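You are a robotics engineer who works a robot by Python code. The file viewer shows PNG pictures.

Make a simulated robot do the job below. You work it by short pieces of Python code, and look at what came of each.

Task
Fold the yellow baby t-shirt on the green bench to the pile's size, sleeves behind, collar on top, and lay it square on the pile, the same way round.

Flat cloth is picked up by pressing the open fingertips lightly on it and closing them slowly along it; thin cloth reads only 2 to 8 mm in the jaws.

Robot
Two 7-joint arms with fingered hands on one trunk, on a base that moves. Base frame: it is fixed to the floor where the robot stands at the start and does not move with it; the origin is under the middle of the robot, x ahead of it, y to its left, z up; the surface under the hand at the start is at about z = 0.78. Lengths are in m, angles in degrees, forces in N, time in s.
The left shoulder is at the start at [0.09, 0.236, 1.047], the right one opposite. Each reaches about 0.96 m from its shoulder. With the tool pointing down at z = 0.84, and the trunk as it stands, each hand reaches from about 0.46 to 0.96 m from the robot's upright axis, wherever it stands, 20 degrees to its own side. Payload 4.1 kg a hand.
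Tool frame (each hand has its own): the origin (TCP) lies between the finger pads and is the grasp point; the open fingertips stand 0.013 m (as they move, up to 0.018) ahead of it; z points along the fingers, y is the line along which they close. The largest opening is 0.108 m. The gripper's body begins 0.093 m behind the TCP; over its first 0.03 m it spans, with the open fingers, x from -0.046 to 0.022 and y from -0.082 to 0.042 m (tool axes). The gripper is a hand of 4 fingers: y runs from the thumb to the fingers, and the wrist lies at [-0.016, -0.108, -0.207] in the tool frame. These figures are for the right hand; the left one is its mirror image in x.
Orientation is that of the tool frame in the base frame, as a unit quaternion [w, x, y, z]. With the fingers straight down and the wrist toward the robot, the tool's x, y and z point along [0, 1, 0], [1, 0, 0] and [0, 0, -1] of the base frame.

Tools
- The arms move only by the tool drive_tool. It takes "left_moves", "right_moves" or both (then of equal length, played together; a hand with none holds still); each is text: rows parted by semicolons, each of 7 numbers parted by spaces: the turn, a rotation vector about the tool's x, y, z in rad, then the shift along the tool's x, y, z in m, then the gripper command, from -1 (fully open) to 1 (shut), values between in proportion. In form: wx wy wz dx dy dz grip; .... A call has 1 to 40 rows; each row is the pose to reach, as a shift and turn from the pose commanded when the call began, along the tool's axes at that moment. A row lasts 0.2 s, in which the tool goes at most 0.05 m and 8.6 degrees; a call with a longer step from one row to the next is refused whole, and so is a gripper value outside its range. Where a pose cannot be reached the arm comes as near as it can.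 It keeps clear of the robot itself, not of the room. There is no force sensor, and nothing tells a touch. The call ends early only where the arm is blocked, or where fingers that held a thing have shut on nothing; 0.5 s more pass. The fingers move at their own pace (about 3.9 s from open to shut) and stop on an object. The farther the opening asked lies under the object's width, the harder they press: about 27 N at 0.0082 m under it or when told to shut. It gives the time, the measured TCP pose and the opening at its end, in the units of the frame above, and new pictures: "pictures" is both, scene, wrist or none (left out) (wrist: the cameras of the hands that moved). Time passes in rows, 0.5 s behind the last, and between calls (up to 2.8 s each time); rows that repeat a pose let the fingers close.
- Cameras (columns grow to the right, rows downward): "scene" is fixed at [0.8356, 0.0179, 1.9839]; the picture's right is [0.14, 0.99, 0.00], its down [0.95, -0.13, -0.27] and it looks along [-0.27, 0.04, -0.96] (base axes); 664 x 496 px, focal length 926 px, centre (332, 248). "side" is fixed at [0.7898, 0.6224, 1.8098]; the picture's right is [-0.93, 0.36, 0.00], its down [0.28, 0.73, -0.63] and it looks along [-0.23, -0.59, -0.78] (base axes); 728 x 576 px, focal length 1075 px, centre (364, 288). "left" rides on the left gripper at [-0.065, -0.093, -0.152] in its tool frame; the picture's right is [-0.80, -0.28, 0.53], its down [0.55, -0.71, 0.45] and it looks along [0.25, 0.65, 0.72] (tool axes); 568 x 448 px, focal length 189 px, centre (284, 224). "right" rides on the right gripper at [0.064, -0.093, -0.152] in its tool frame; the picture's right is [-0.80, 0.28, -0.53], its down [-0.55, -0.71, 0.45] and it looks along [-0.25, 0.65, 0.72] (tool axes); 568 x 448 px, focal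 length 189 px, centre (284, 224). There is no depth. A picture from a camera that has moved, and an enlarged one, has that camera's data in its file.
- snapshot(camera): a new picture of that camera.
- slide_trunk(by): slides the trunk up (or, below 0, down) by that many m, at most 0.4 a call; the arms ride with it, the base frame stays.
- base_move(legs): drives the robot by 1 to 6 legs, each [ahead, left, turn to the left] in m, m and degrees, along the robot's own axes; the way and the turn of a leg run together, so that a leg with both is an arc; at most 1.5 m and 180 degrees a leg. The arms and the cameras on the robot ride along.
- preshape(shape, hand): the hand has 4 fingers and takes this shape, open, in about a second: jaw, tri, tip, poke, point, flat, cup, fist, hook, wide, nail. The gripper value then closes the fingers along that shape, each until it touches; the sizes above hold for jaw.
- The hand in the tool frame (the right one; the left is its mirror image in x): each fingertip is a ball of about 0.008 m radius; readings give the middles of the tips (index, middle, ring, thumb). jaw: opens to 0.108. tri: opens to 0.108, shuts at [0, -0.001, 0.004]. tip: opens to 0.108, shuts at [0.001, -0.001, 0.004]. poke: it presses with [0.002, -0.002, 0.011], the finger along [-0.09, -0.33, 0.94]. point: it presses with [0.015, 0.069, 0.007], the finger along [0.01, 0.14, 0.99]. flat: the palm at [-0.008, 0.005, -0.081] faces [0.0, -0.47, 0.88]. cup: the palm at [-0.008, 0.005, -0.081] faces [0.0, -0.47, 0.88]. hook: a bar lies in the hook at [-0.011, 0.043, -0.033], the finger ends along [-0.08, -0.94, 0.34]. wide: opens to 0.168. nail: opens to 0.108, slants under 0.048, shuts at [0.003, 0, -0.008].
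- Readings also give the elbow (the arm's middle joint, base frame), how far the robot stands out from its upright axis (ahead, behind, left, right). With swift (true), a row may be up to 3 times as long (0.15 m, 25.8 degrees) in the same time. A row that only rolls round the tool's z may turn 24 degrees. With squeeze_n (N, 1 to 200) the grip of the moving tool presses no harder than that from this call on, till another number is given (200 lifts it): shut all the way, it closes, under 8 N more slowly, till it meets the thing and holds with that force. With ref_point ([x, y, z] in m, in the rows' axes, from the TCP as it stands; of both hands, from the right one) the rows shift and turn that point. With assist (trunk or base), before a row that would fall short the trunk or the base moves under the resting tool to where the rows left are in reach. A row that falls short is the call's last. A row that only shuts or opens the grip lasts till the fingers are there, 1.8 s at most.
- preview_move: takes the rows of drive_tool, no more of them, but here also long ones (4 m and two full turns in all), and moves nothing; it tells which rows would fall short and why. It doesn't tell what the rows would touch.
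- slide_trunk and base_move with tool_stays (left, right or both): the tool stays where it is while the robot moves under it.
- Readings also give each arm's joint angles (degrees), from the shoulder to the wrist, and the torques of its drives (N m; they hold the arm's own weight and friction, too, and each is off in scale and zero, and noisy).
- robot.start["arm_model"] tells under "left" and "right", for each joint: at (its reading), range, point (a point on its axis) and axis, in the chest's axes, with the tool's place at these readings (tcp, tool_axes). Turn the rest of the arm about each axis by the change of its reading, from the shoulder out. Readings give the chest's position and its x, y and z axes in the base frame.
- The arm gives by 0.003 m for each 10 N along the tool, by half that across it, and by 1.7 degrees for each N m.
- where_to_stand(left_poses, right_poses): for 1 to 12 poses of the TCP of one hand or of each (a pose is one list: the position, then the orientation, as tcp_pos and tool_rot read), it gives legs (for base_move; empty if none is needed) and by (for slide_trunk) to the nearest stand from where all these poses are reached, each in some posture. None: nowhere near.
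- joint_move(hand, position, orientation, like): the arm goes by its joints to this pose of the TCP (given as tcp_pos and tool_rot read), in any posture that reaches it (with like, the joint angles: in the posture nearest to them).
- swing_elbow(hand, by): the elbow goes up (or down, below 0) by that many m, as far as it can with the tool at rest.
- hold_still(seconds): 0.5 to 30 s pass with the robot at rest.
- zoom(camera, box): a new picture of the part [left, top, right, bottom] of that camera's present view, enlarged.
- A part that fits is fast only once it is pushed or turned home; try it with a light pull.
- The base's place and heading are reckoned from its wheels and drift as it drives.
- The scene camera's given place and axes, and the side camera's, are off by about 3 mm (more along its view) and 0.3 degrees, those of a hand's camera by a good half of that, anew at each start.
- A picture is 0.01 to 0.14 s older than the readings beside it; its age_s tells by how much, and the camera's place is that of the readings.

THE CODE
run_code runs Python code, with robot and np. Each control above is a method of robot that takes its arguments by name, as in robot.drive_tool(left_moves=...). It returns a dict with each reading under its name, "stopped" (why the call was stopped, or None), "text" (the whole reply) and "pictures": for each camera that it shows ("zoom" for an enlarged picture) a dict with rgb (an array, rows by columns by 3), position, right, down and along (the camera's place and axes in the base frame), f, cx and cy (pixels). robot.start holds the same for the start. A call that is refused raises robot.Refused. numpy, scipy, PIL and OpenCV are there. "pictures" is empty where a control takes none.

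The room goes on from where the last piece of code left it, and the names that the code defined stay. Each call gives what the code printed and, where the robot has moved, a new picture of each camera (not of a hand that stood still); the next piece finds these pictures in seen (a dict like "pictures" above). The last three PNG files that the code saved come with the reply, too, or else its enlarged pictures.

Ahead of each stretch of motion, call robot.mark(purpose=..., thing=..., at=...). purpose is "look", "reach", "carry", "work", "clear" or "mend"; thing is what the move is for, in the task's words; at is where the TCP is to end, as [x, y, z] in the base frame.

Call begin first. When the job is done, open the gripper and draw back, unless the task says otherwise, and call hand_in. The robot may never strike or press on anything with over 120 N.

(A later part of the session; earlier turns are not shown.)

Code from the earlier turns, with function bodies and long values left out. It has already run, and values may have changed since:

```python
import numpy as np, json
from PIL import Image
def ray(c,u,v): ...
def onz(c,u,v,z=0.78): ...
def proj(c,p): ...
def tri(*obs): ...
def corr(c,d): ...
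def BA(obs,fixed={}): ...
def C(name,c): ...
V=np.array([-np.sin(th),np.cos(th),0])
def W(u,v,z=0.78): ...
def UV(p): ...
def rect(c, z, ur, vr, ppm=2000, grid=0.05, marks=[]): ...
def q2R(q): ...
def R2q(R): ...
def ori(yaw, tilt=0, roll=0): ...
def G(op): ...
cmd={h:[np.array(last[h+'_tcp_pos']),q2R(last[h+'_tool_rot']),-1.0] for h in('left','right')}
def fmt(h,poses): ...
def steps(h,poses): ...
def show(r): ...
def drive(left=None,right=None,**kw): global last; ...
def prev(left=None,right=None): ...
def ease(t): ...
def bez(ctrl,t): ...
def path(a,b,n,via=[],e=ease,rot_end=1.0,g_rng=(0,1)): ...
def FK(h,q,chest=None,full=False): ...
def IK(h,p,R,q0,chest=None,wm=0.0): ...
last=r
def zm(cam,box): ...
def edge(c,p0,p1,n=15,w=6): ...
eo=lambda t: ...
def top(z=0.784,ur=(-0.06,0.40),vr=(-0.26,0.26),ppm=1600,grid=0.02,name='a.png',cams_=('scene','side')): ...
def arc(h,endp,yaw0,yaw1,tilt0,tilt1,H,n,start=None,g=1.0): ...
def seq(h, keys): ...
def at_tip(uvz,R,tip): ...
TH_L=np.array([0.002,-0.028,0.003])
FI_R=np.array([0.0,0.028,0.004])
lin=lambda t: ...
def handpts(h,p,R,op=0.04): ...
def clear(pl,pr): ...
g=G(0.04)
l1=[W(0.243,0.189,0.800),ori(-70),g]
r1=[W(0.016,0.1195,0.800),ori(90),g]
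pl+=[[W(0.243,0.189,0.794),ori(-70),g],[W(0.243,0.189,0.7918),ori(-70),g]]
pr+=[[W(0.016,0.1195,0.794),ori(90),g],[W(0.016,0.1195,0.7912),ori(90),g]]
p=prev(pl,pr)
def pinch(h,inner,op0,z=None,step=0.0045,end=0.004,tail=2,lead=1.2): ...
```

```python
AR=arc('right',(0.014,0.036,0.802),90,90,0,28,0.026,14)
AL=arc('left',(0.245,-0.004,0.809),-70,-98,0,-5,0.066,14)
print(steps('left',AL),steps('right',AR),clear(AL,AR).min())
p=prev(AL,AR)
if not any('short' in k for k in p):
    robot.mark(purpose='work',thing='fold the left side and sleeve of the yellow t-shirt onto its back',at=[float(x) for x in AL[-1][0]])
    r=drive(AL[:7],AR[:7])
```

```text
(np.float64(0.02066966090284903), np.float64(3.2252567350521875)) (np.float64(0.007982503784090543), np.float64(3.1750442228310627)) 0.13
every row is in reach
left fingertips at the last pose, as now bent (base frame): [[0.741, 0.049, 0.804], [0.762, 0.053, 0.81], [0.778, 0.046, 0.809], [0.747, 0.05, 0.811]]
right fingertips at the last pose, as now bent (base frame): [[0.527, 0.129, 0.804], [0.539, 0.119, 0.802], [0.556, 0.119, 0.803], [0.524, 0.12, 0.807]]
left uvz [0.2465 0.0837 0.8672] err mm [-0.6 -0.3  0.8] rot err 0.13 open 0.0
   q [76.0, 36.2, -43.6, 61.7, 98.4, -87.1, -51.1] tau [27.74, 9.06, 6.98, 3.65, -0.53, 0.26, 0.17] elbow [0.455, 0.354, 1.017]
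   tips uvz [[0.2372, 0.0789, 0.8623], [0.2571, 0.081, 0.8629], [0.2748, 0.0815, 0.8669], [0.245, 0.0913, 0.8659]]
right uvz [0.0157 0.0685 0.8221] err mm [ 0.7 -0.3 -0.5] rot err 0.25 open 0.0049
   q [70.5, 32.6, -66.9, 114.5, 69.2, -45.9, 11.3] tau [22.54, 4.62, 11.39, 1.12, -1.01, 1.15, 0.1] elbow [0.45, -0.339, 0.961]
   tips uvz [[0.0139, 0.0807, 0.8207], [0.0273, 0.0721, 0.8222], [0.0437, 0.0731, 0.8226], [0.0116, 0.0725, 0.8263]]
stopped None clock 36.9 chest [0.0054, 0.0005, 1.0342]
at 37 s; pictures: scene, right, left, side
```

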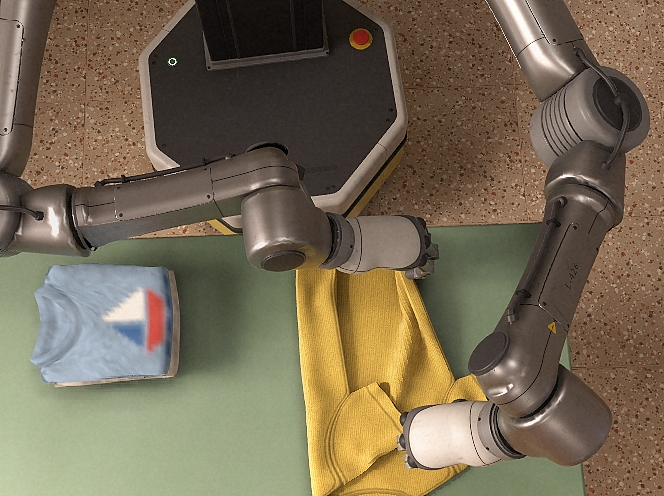

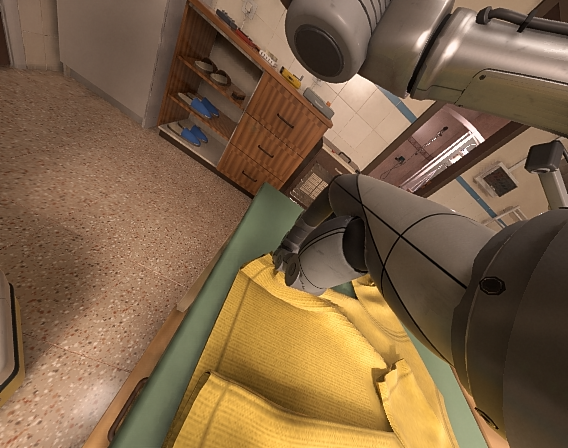

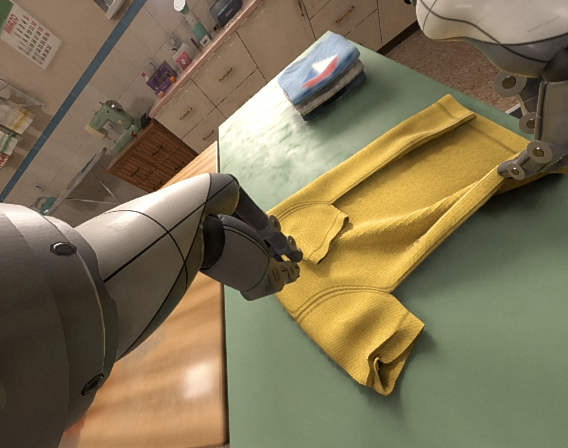

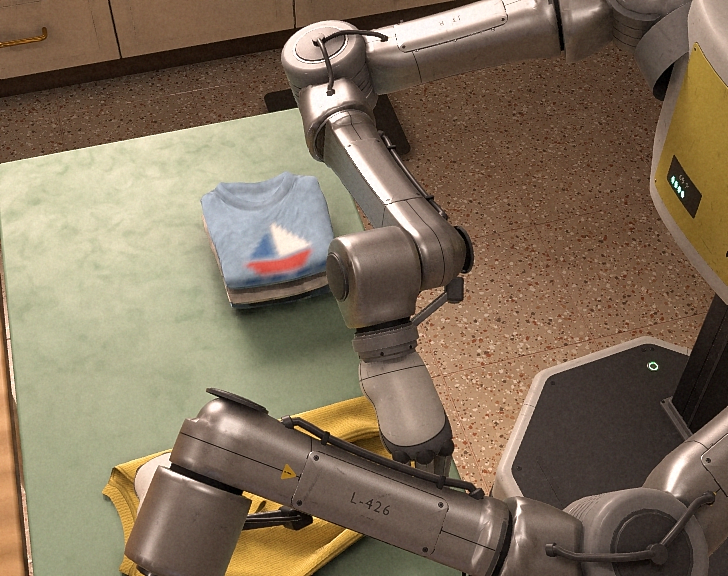

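```python
a=zm('left',[270,250,450,410]);b=zm('right',[220,220,400,362])
Image.fromarray(a['rgb']).save('b.png');Image.fromarray(b['rgb']).save('c.png')
top(z=0.787,grid=0.02,vr=(-0.1,0.24),ppm=2000,cams_=('scene','left'))
```

```text
at 37 s; pictures: b.png, c.png, a.png
```

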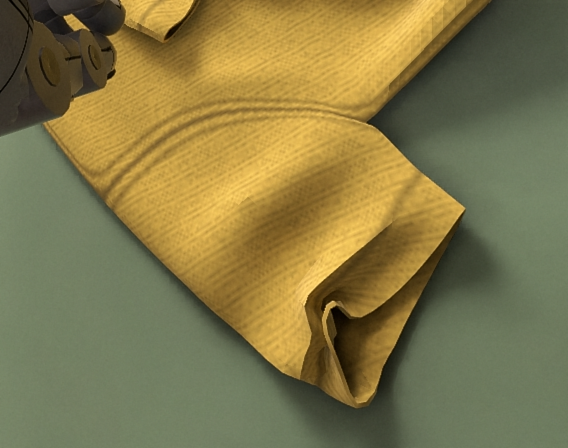

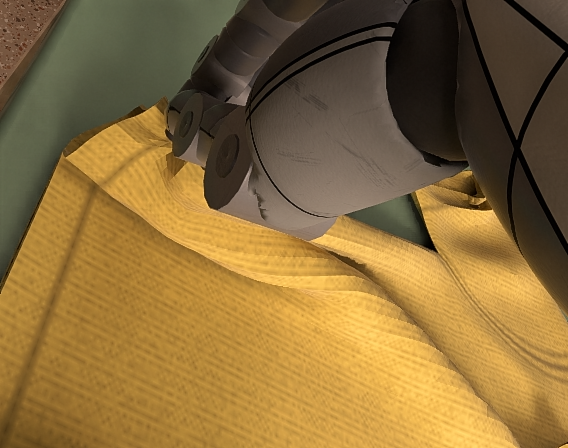

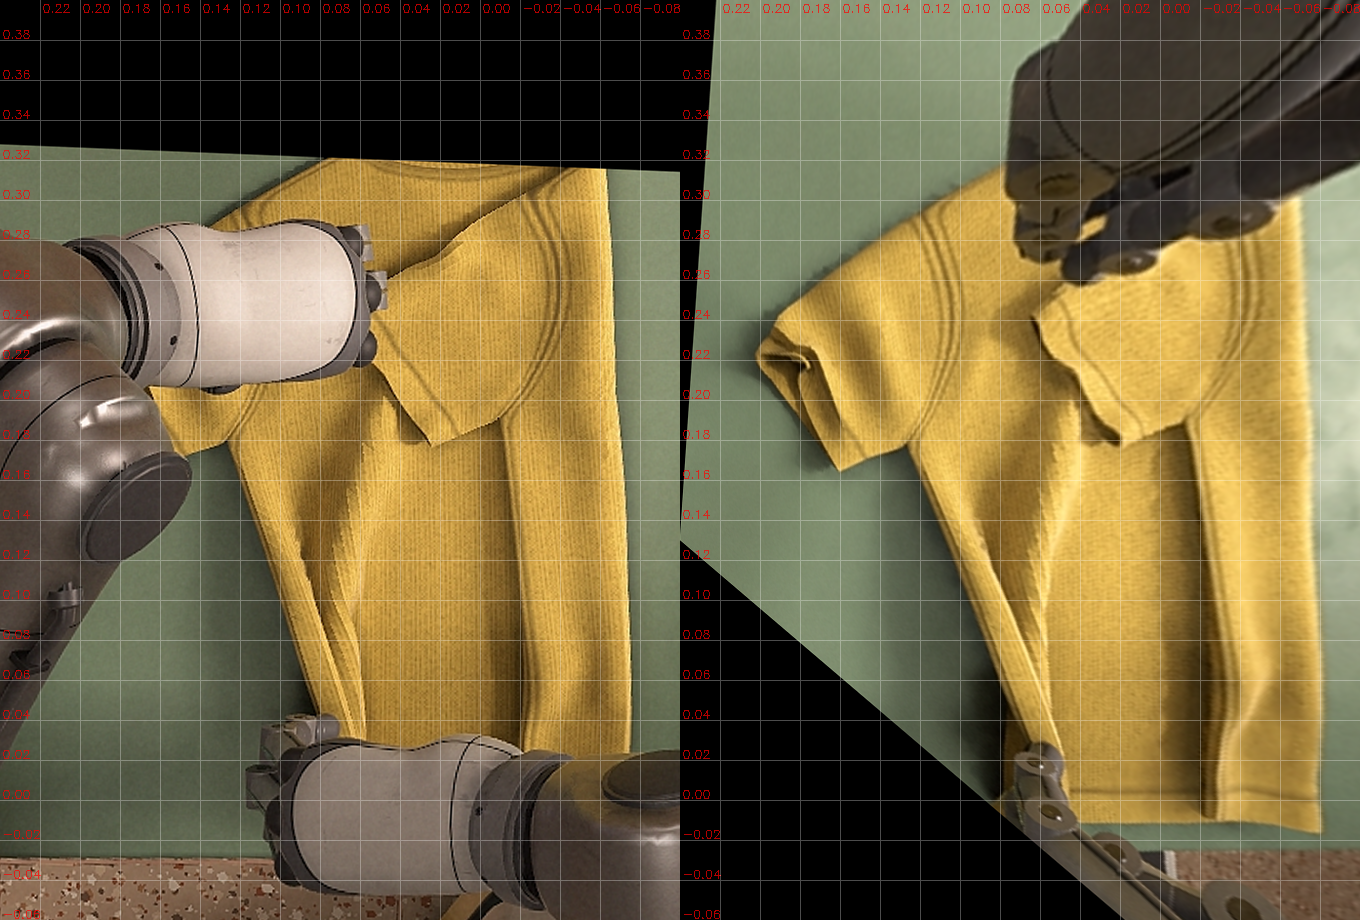

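```python
g=G(0.052);Rl=ori(-62,4)
l1=[W(0.2245,0.182,0.803),Rl,g]
pl=path(cmd['left'],l1,11,via=[W(0.226,0.18,0.875)],g_rng=(0,.85))+[[W(0.2245,0.182,0.795),Rl,g],[W(0.2245,0.182,0.7908),Rl,g]]
robot.mark(purpose='mend',thing='left sleeve of the yellow t-shirt',at=[float(x) for x in pl[-1][0]])
r=drive(left=pl)
a=zm('left',[208,190,368,316])
```

```text
left uvz [0.2235 0.1827 0.795 ] err mm [-1.   0.8  4.2] rot err 0.43 open 0.05
   q [58.8, 49.3, -39.9, 78.2, 94.4, -70.4, -36.8] tau [20.43, 9.01, 5.37, 2.66, -0.8, 0.12, 0.11] elbow [0.388, 0.459, 0.955]
   tips uvz [[0.2308, 0.1492, 0.7919], [0.2479, 0.1579, 0.7933], [0.2638, 0.1652, 0.797], [0.21, 0.2138, 0.7892]]
right uvz [0.0153 0.0687 0.8222] err mm [ 0.3 -0.1 -0.4] rot err 0.24 open 0.0049
   q [70.4, 32.6, -67.0, 114.4, 69.2, -45.8, 11.2] tau [21.93, 4.23, 11.47, 1.18, -0.81, 1.22, 0.05] elbow [0.45, -0.339, 0.961]
   tips uvz [[0.0134, 0.0809, 0.8208], [0.0269, 0.0722, 0.8224], [0.0433, 0.0733, 0.8227], [0.0112, 0.0726, 0.8264]]
stopped None clock 40.0 chest [0.0041, 0.0007, 1.035]
at 40 s; pictures: scene, left, side, 083_zoom.png
```

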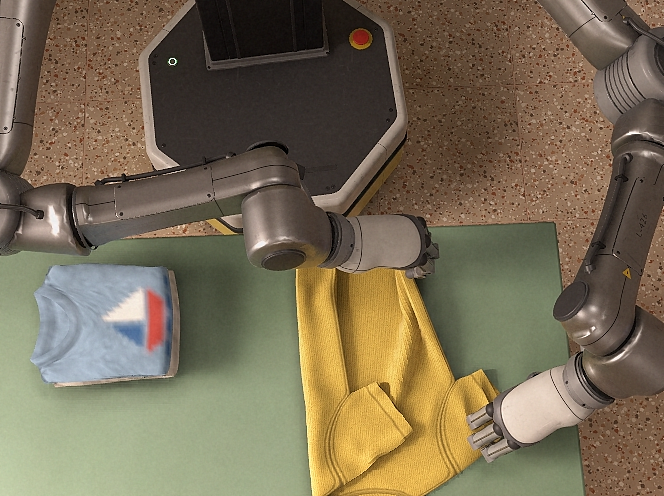

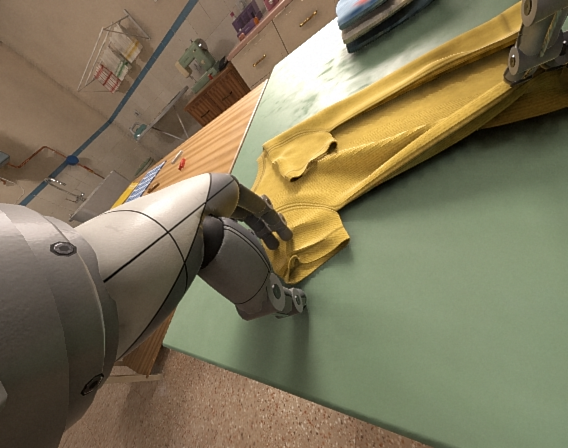

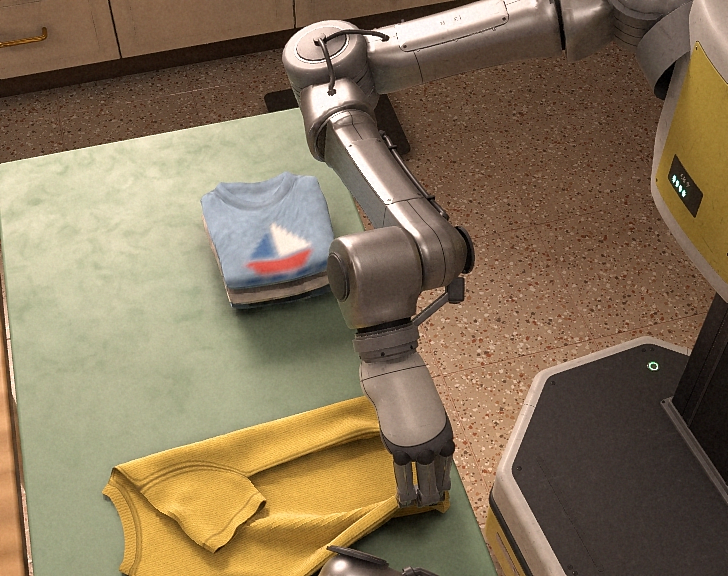

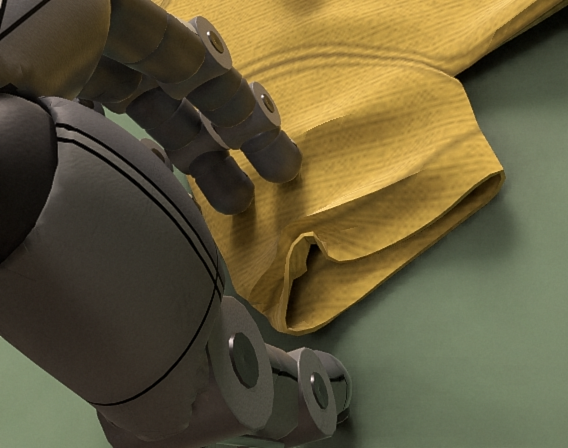

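```python
pl=pinch('left',1,0.052,z=0.7912,lead=0.6,step=0.005,tail=2)
n=len(pl)
for i,x in enumerate(pl): x[1]=ori(-62,np.interp(i,[0,3,n-3],[2.5,2.5,6]))
r=drive(left=pl,squeeze_n=10)
print(r['left_fingertips'])
a=zm('left',[220,190,380,316])
```

```text
left uvz [0.2352 0.1603 0.7919] err mm [-0.6 -0.4  0.7] rot err 0.2 open 0.0143
   q [58.8, 47.1, -39.4, 77.3, 93.9, -68.2, -36.4] tau [24.54, 9.88, 7.74, 3.33, -0.55, 0.36, 0.18] elbow [0.394, 0.448, 0.947]
   tips uvz [[0.2329, 0.1471, 0.7899], [0.25, 0.1529, 0.7899], [0.2649, 0.1635, 0.7934], [0.2305, 0.1644, 0.7915]]
right uvz [0.0151 0.0688 0.8222] err mm [ 0.1  0.  -0.4] rot err 0.25 open 0.0049
   q [70.4, 32.6, -67.0, 114.6, 69.1, -45.9, 11.3] tau [22.39, 4.2, 11.42, 1.31, -0.91, 1.1, 0.07] elbow [0.45, -0.339, 0.961]
   tips uvz [[0.0132, 0.081, 0.8208], [0.0267, 0.0723, 0.8223], [0.0431, 0.0733, 0.8227], [0.011, 0.0727, 0.8264]]
stopped None clock 42.5 chest [0.005, 0.0009, 1.0349]
[[-0.0082, 0.0103, 0.0031], [0.0096, 0.0132, 0.0034], [0.0277, 0.0113, -0.0003], [-0.0022, -0.0058, -0.0002]]
at 42 s; pictures: scene, left, side, 086_zoom.png
```

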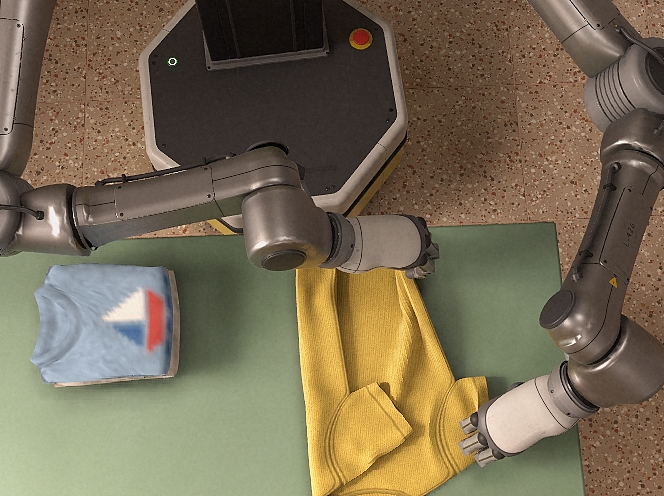

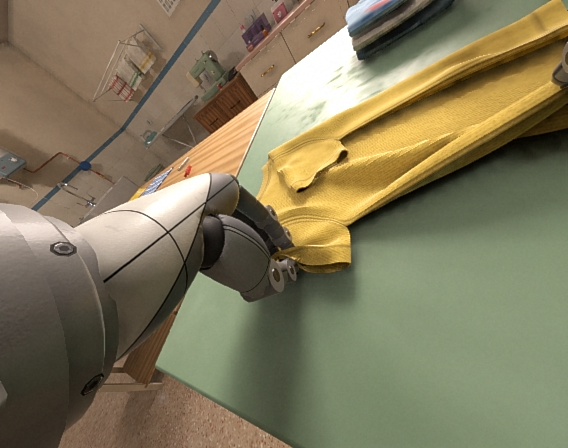

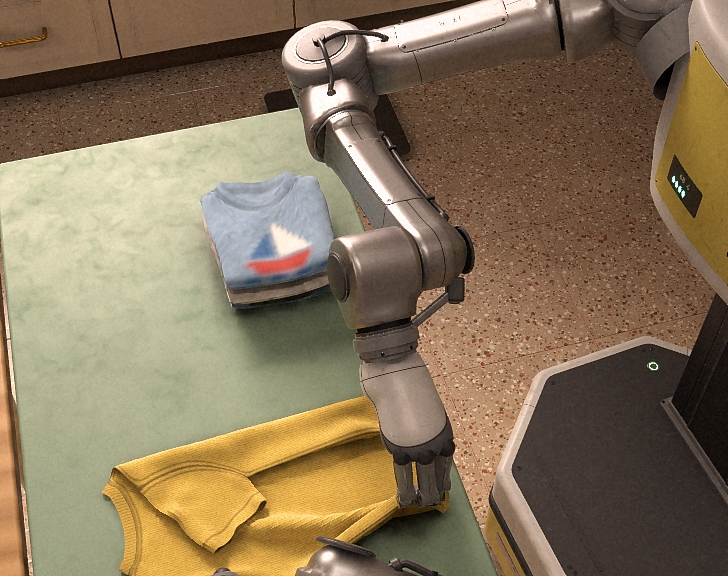

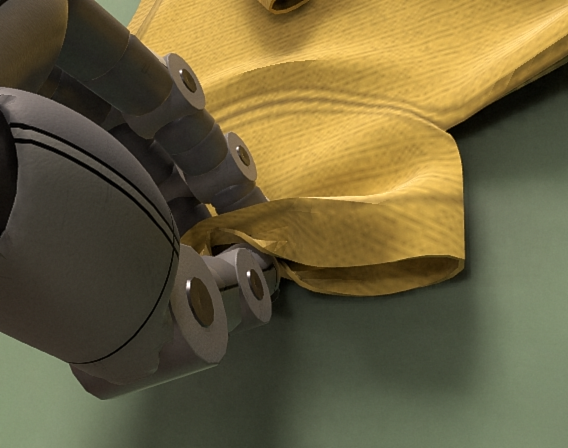

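```python
AL=arc('left',(0.255,0.006,0.809),-62,-100,6,-5,0.060,14)
p=prev(AL)
if not any('short' in k for k in p):
    robot.mark(purpose='work',thing='fold the left side and sleeve of the yellow t-shirt onto its back',at=[float(x) for x in AL[-1][0]])
    r=drive(left=AL[:7])
```

```text
every row is in reach
left fingertips at the last pose, as now bent (base frame): [[0.753, 0.057, 0.806], [0.77, 0.05, 0.806], [0.788, 0.047, 0.809], [0.763, 0.071, 0.81]]
left uvz [0.2447 0.0833 0.861 ] err mm [-0.7 -0.1  0.9] rot err 0.18 open 0.007
   q [73.4, 37.8, -42.6, 65.1, 99.0, -83.6, -48.3] tau [26.85, 8.61, 7.17, 3.76, -0.5, 0.38, 0.18] elbow [0.448, 0.369, 1.005]
   tips uvz [[0.2381, 0.0726, 0.8568], [0.2553, 0.0753, 0.8572], [0.2738, 0.0814, 0.8606], [0.2416, 0.0877, 0.8596]]
right uvz [0.0151 0.0685 0.8223] err mm [ 0.1 -0.3 -0.3] rot err 0.25 open 0.0049
   q [70.5, 32.6, -66.9, 114.6, 69.1, -45.9, 11.4] tau [21.32, 5.13, 12.16, 1.74, -0.96, 1.19, 0.14] elbow [0.45, -0.339, 0.961]
   tips uvz [[0.0133, 0.0807, 0.8209], [0.0267, 0.072, 0.8224], [0.0431, 0.073, 0.8228], [0.0111, 0.0724, 0.8265]]
stopped None clock 44.4 chest [0.0054, 0.0004, 1.0346]
at 44 s; pictures: scene, left, side
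```

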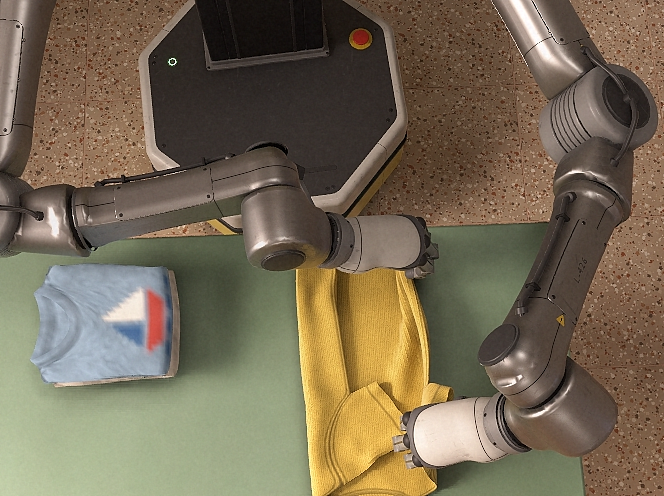

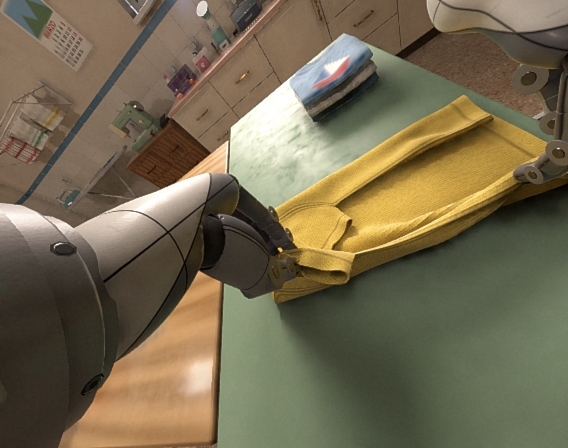

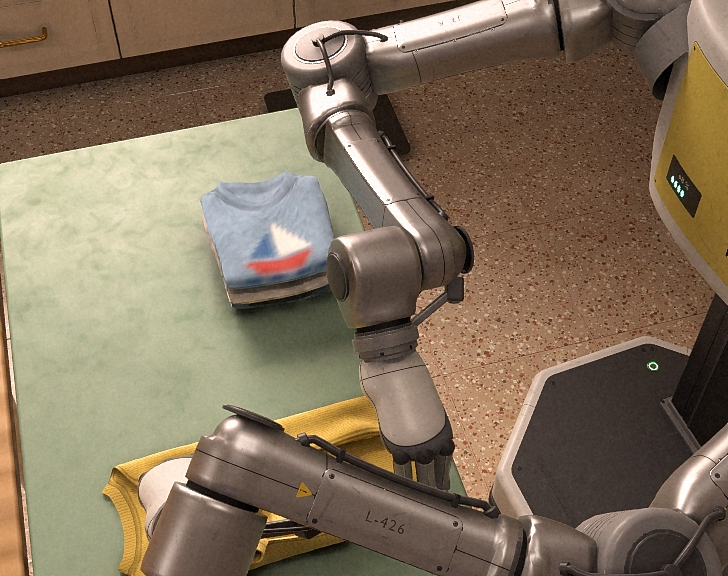

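```python
r=drive(AL[7:],AR[7:])
top(z=0.787,grid=0.02,vr=(-0.12,0.16),ppm=2000,cams_=('scene','left','right'))
```

```text
left uvz [0.2538 0.0065 0.8094] err mm [-1.2  0.6  0.4] rot err 0.09 open 0.007
   q [79.7, 22.1, -46.7, 45.3, 96.1, -90.3, -69.1] tau [29.51, 7.32, 5.35, 3.64, -0.34, -0.05, 0.15] elbow [0.473, 0.258, 1.009]
   tips uvz [[0.2442, -0.0011, 0.8043], [0.2621, -0.0048, 0.8051], [0.2808, -0.0046, 0.8083], [0.2524, 0.0118, 0.8084]]
right uvz [0.0142 0.0363 0.8018] err mm [ 0.2  0.2 -0.2] rot err 0.14 open 0.0046
   q [57.8, 38.6, -64.1, 119.2, 65.8, -32.2, 3.6] tau [21.01, 5.08, 10.85, 2.62, -0.77, 1.35, 0.09] elbow [0.406, -0.399, 0.903]
   tips uvz [[0.0123, 0.0484, 0.8034], [0.0246, 0.0399, 0.8023], [0.0422, 0.0406, 0.8034], [0.0101, 0.0391, 0.8068]]
stopped None clock 47.5 chest [0.0053, -0.0, 1.0346]
at 48 s; pictures: scene, right, left, side, a.png
```

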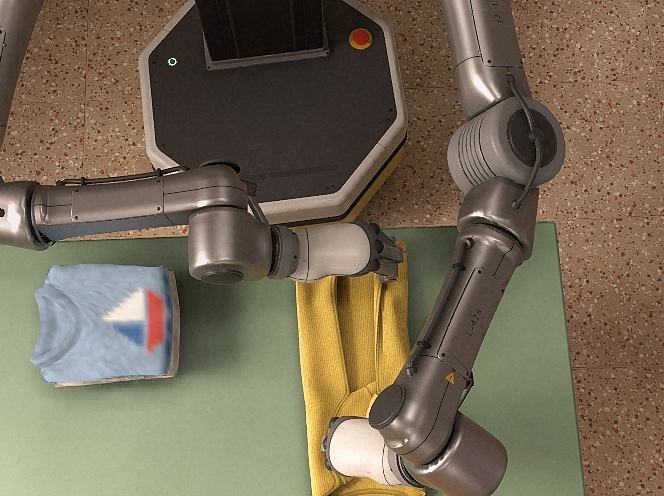

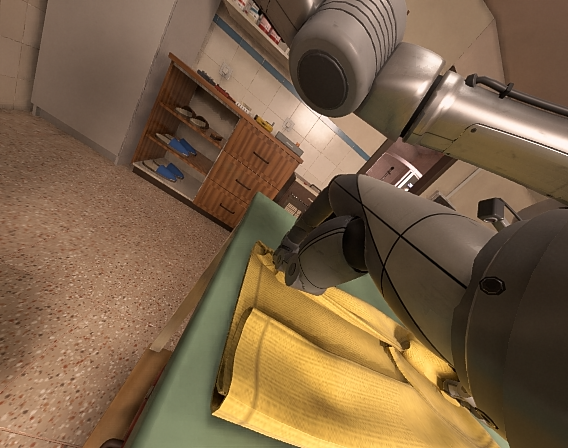

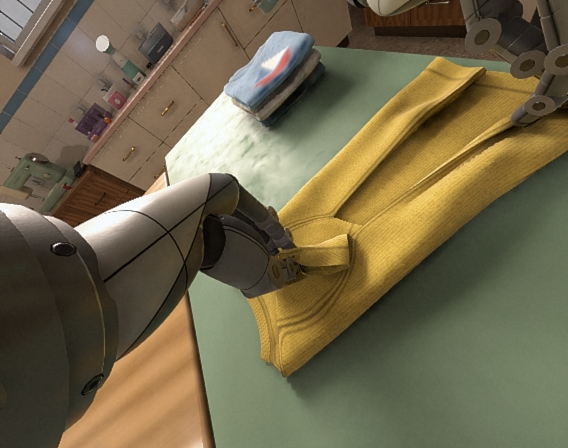

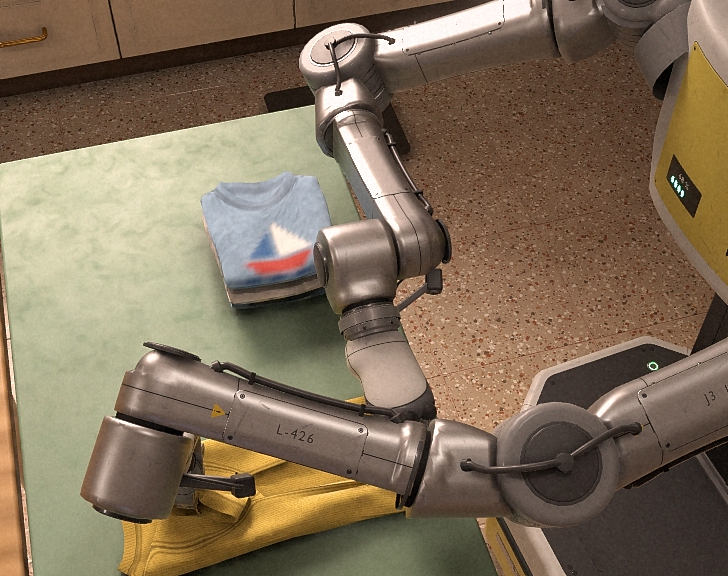

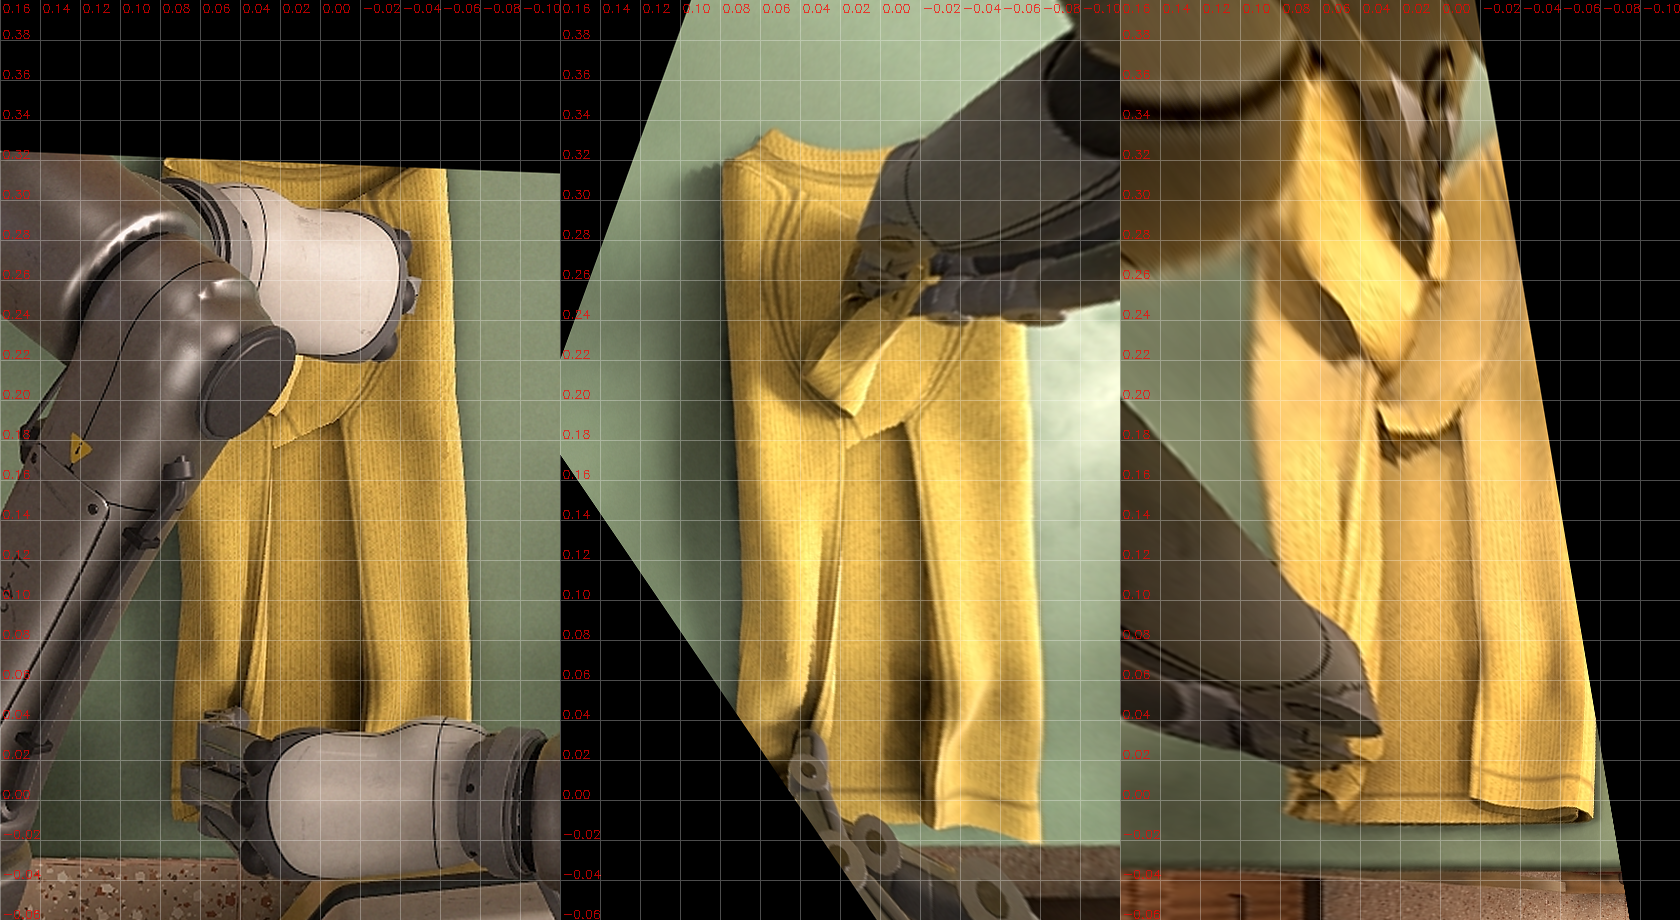

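```python
g=G(0.04)
RL=ori(-100,10);RR=ori(90,-12)
l_a=[at_tip((0.245,0.046,0.806),RL,TH_L),RL,g]
r_a=[at_tip((0.012,0.059,0.800),RR,FI_R),RR,g]
a0=[cmd['left'][0],cmd['left'][1],G(0.006)];b0=[cmd['right'][0],cmd['right'][1],G(0.006)]
pl=path(a0,l_a,8,e=lin);pr=path(b0,r_a,8,via=[(b0[0]+r_a[0])/2+[0,0,0.006]],e=lin)
for P_ in(pl,pr):
    for i,x in enumerate(P_): x[2]=G(min(0.04,0.014+0.0055*i))
print(steps('left',pl),steps('right',pr),clear(pl,pr).min())
p=prev(pl,pr)
if not any('short' in k for k in p):
    robot.mark(purpose='work',thing='let go of the left sleeve and hem corner of the yellow t-shirt and smooth them flat',at=[float(x) for x in l_a[0]])
    r=drive(pl,pr)
    a=zm('left',[220,190,400,332]);b=zm('right',[200,200,360,326]);c=zm('scene',[290,230,440,400])
```

```text
(np.float64(0.002763658370876396), np.float64(1.8750000000000022)) (np.float64(0.002335633088173395), np.float64(5.000000000000003)) 0.132
every row is in reach
left fingertips at the last pose, as now bent (base frame): [[0.738, 0.072, 0.812], [0.755, 0.067, 0.813], [0.774, 0.067, 0.816], [0.747, 0.085, 0.813]]
right fingertips at the last pose, as now bent (base frame): [[0.524, 0.124, 0.803], [0.535, 0.115, 0.808], [0.553, 0.115, 0.809], [0.522, 0.119, 0.812]]
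left uvz [0.2373 0.0193 0.8143] err mm [-1.  -0.3  0.5] rot err 0.25 open 0.0378
   q [74.6, 27.1, -40.4, 48.1, 106.4, -90.3, -72.6] tau [27.99, 7.89, 5.09, 4.73, -0.05, 0.15, 0.22] elbow [0.464, 0.301, 0.989]
   tips uvz [[0.2229, -0.0054, 0.8147], [0.2424, -0.0105, 0.8161], [0.2602, -0.0126, 0.8194], [0.244, 0.0456, 0.8069]]
right uvz [0.0117 0.0332 0.81  ] err mm [-0.2  0.8  0.3] rot err 0.3 open 0.0399
   q [83.2, 28.9, -72.9, 109.7, 80.9, -65.4, 13.2] tau [22.58, 6.18, 11.53, 0.04, -0.93, 0.74, 0.07] elbow [0.471, -0.29, 1.033]
   tips uvz [[0.003, 0.0599, 0.8003], [0.021, 0.0601, 0.8001], [0.0402, 0.0606, 0.8045], [0.0135, 0.0055, 0.813]]
stopped None clock 50.3 chest [0.0055, 0.0005, 1.0344]
at 50 s; pictures: scene, right, left, side, 099_zoom.png, 100_zoom.png, 101_zoom.png
```

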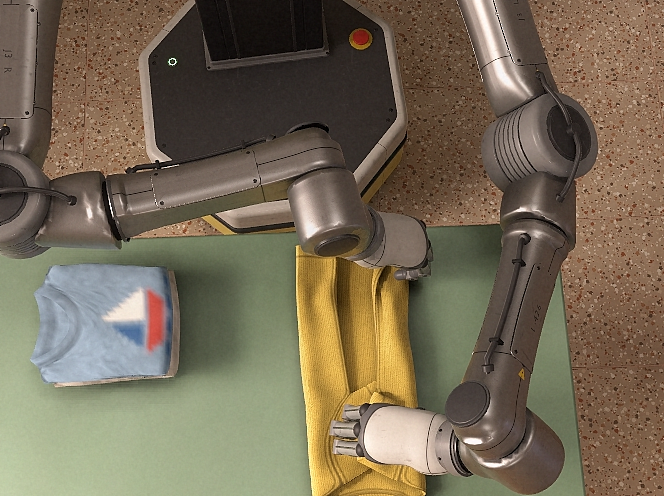

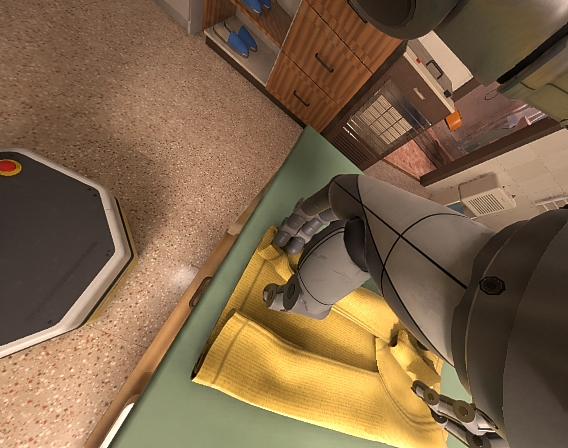

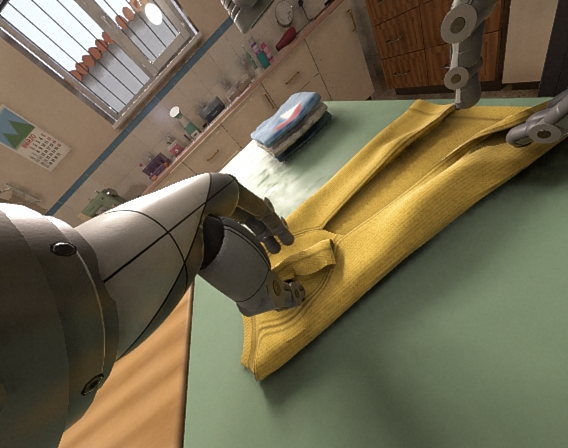

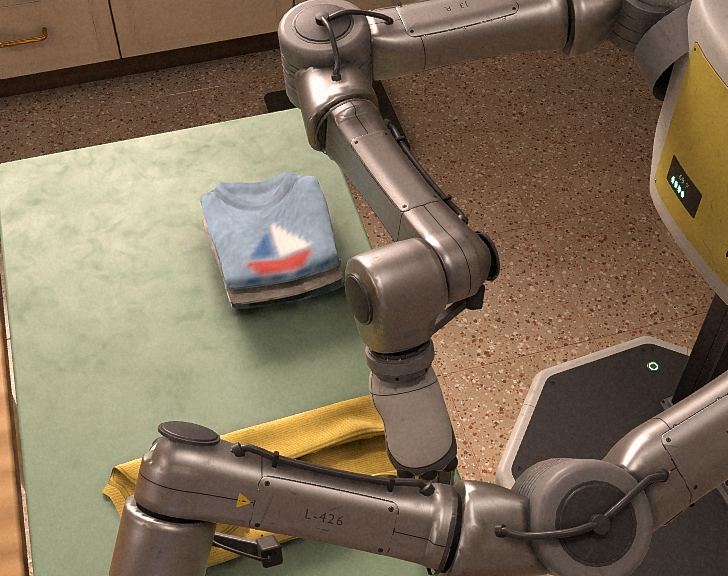

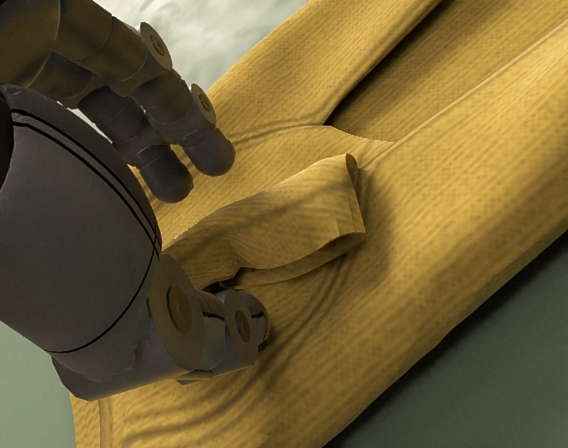

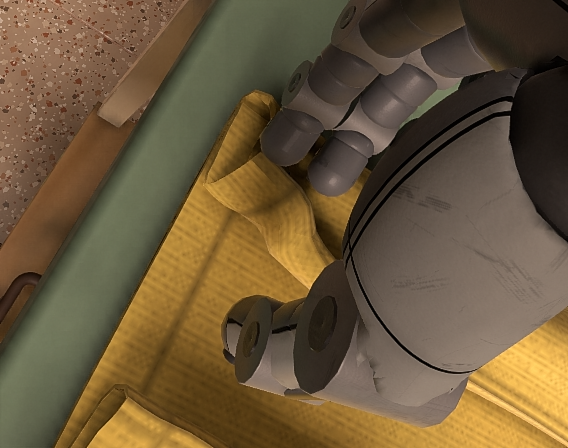

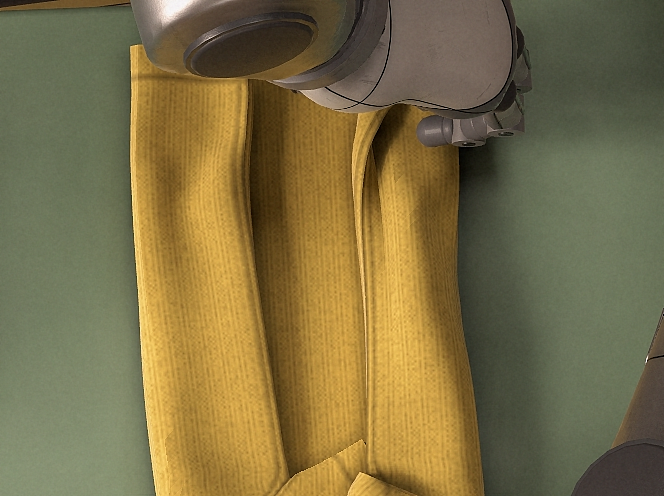

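```python
l1_=[at_tip((0.234,0.036,0.8010),RL,TH_L),RL,g];l_b=[at_tip((0.218,-0.040,0.8015),RL,TH_L),RL,g];l_c=[at_tip((0.222,-0.040,0.840),ori(-92,8),TH_L),ori(-92,8),g]
r1_=[at_tip((0.016,0.052,0.7968),RR,FI_R),RR,g];r_b=[at_tip((0.020,0.002,0.7958),RR,FI_R),RR,g];r_c=[at_tip((0.022,-0.02,0.835),ori(84,-8),FI_R),ori(84,-8),g]
pl=path(cmd['left'],l1_,2,e=lin)+path(l1_,l_b,7,e=lin)+path(l_b,l_c,3,via=[l_b[0]-V*0.012+[0,0,0.008]],e=lin)
pr=path(cmd['right'],r1_,2,e=lin)+path(r1_,r_b,7,e=lin)+path(r_b,r_c,3,via=[r_b[0]-V*0.004+[0,0,0.02]],e=lin)
print(steps('left',pl),steps('right',pr),clear(pl,pr).min())
p=prev(pl,pr)
if not any('short' in k for k in p):
    robot.mark(purpose='work',thing='smooth the folded left sleeve and hem corner of the yellow t-shirt flat',at=[float(x) for x in l_b[0]])
    r=drive(pl,pr)
    top(z=0.788,grid=0.02,vr=(-0.12,0.16),ppm=2000,cams_=('scene','left','side'))
```

```text
(np.float64(0.01846852399848166), np.float64(2.748605691996576)) (np.float64(0.01597228640666913), np.float64(2.4033627946298157)) 0.082
every row is in reach
left fingertips at the last pose, as now bent (base frame): [[0.709, -0.031, 0.846], [0.727, -0.034, 0.847], [0.745, -0.036, 0.851], [0.726, 0.022, 0.841]]
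right fingertips at the last pose, as now bent (base frame): [[0.521, 0.062, 0.835], [0.54, 0.058, 0.835], [0.558, 0.055, 0.839], [0.521, 0.005, 0.844]]
left uvz [ 0.2175 -0.0673  0.8476] err mm [-1.5  0.1  0.7] rot err 0.35 open 0.0378
   q [72.6, 26.9, -42.0, 67.8, 100.4, -79.8, -49.1] tau [27.93, 7.72, 7.29, 3.8, -0.18, 0.31, 0.2] elbow [0.461, 0.304, 0.98]
   tips uvz [[0.2066, -0.0937, 0.8472], [0.2267, -0.0961, 0.8483], [0.2446, -0.0959, 0.8515], [0.2205, -0.0401, 0.8412]]
right uvz [ 0.0188 -0.0469  0.843 ] err mm [-0.3  0.2  0.1] rot err 0.28 open 0.0399
   q [79.7, 42.7, -69.0, 121.2, 80.9, -63.8, 16.6] tau [21.71, 5.69, 11.17, -0.65, -0.95, 0.76, 0.09] elbow [0.446, -0.382, 1.047]
   tips uvz [[0.0128, -0.0188, 0.8351], [0.0307, -0.0204, 0.8349], [0.0498, -0.0221, 0.8394], [0.0179, -0.0747, 0.8442]]
stopped None clock 53.8 chest [0.0054, -0.0001, 1.0392]
at 54 s; pictures: scene, right, left, side, a.png
```

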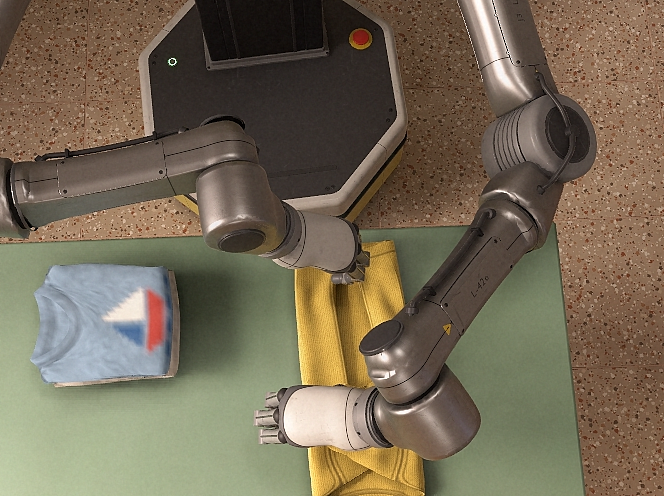

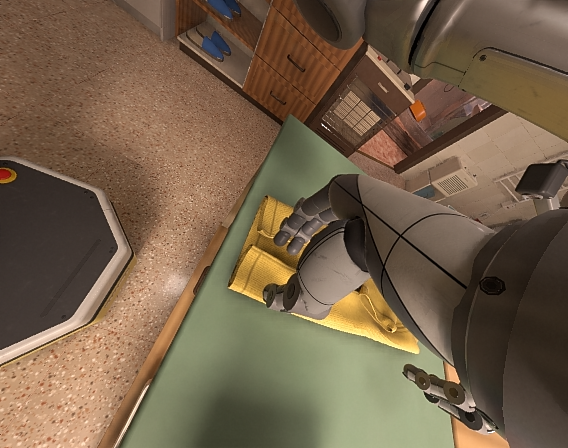

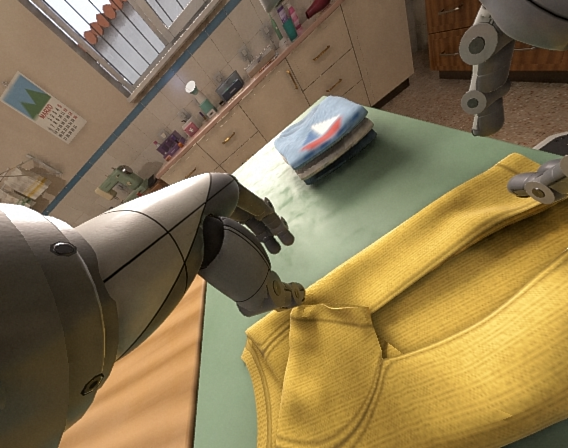

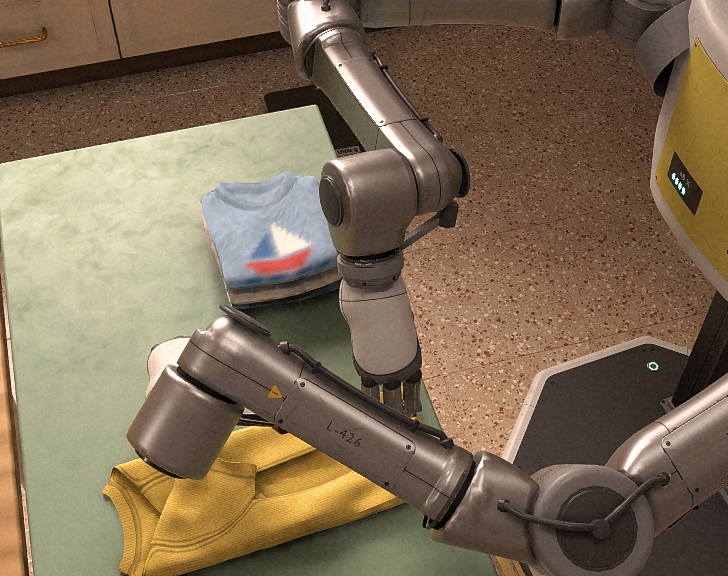

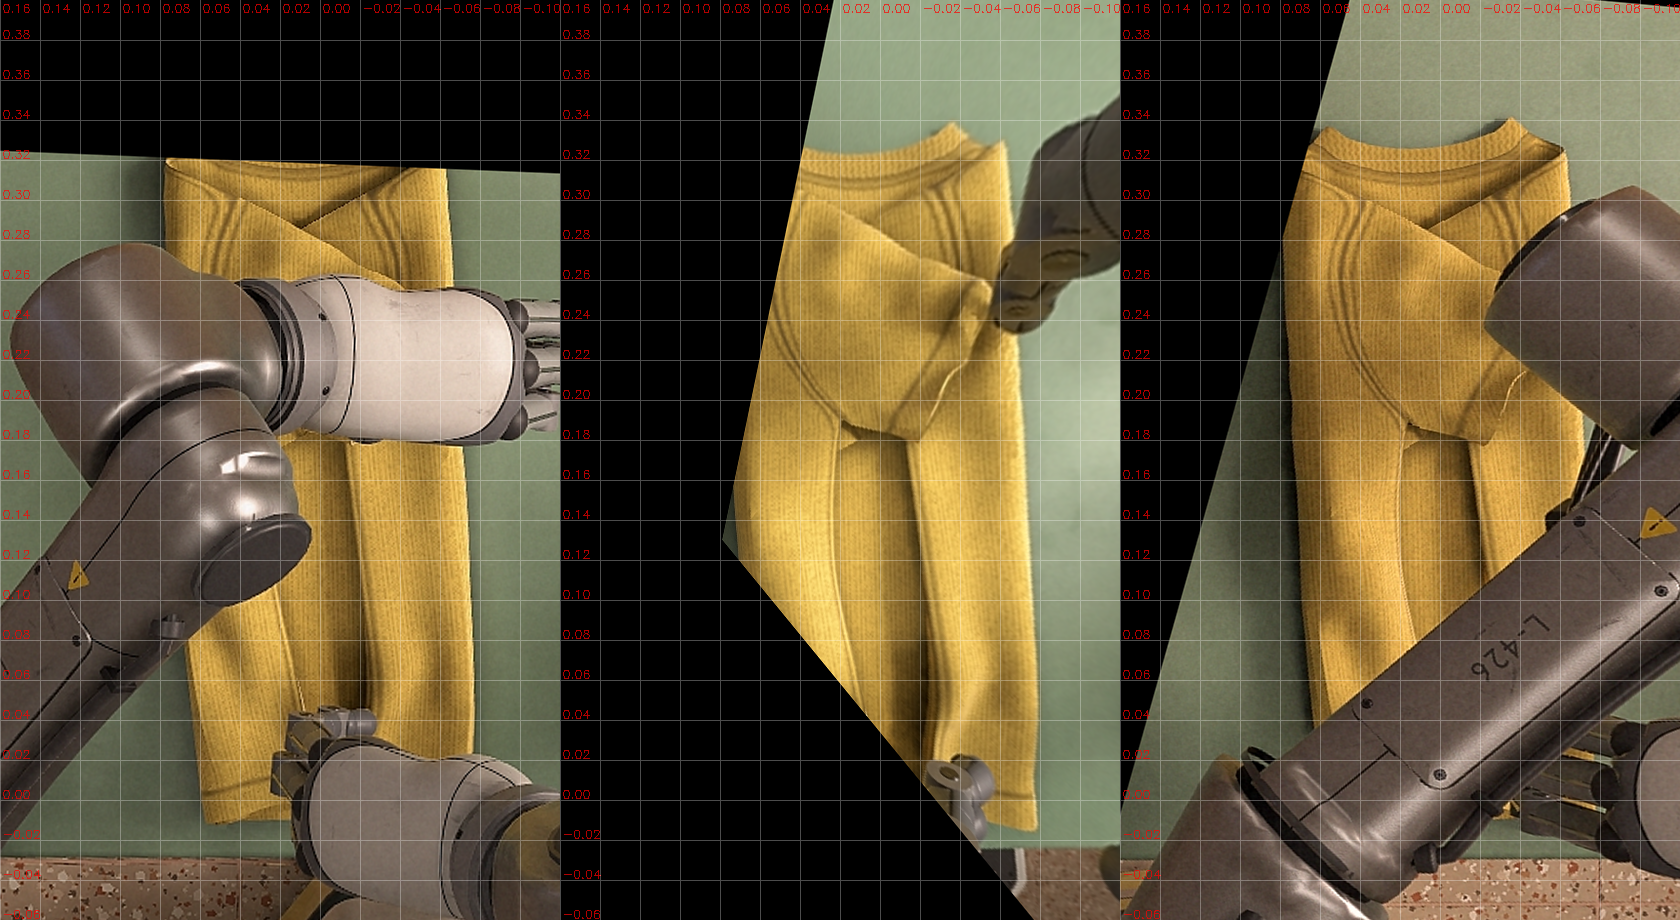

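```python
a=zm('right',[200,170,360,320]);b=zm('scene',[280,215,420,320])
Image.fromarray(np.hstack([rect(C('right',a),0.785,(-0.06,0.08),(-0.11,0.09),3500,0.01),rect(C('scene',b),0.785,(-0.06,0.08),(-0.11,0.09),3500,0.01)])).save('a.png')
Image.fromarray(a['rgb']).save('b.png')
g=G(0.042)
for yw,ro in[(10,15),(12,14),(15,12)]:
    l1=[W(0.004,0.036,0.80),ori(3-yw,8,-ro),g];r1=[W(0.006,-0.054,0.80),ori(3+yw,8,ro),g]
    l2=[W(0.29,0.051,0.82),ori(3-yw,-5,-ro),g];r2=[W(0.293,-0.039,0.82),ori(3+yw,-5,ro),g]
    print(yw,ro,clear([l1,l2],[r1,r2]))
    for h,x in(('left',l1),('right',r1),('left',l2),('right',r2)):
        q,e=IK(h,x[0],x[1],np.array(last[h+'_joint angles']));print(h,q.round(0),round(e,1))
```

```text
10 15 [0.036 0.023]
left [ 25.  36. -32. 143.  27. -91.  56.] 0.0
right [ 60.  38. -76. 137.  20. -89. 102.] 0.0
left [ 67.  35. -49.  77.  62. -68.  41.] 0.0
right [ 79.  29. -70.  74.  64. -59.  63.] 0.0
12 14 [0.038 0.023]
left [ 25.  37. -32. 142.  28. -90.  55.] 0.0
right [ 61.  38. -75. 137.  21. -88. 100.] 0.0
left [ 67.  35. -50.  76.  64. -68.  39.] 0.0
right [ 80.  29. -70.  73.  65. -59.  60.] 0.0
15 12 [0.037 0.021]
left [ 26.  38. -33. 142.  30. -89.  53.] 0.0
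right [ 62.  39. -76. 136.  22. -86.  98.] 0.0
left [ 68.  36. -51.  75.  65. -68.  35.] 0.0
right [ 80.  29. -71.  72.  67. -59.  56.] 0.0
at 54 s; pictures: a.png, b.png
```

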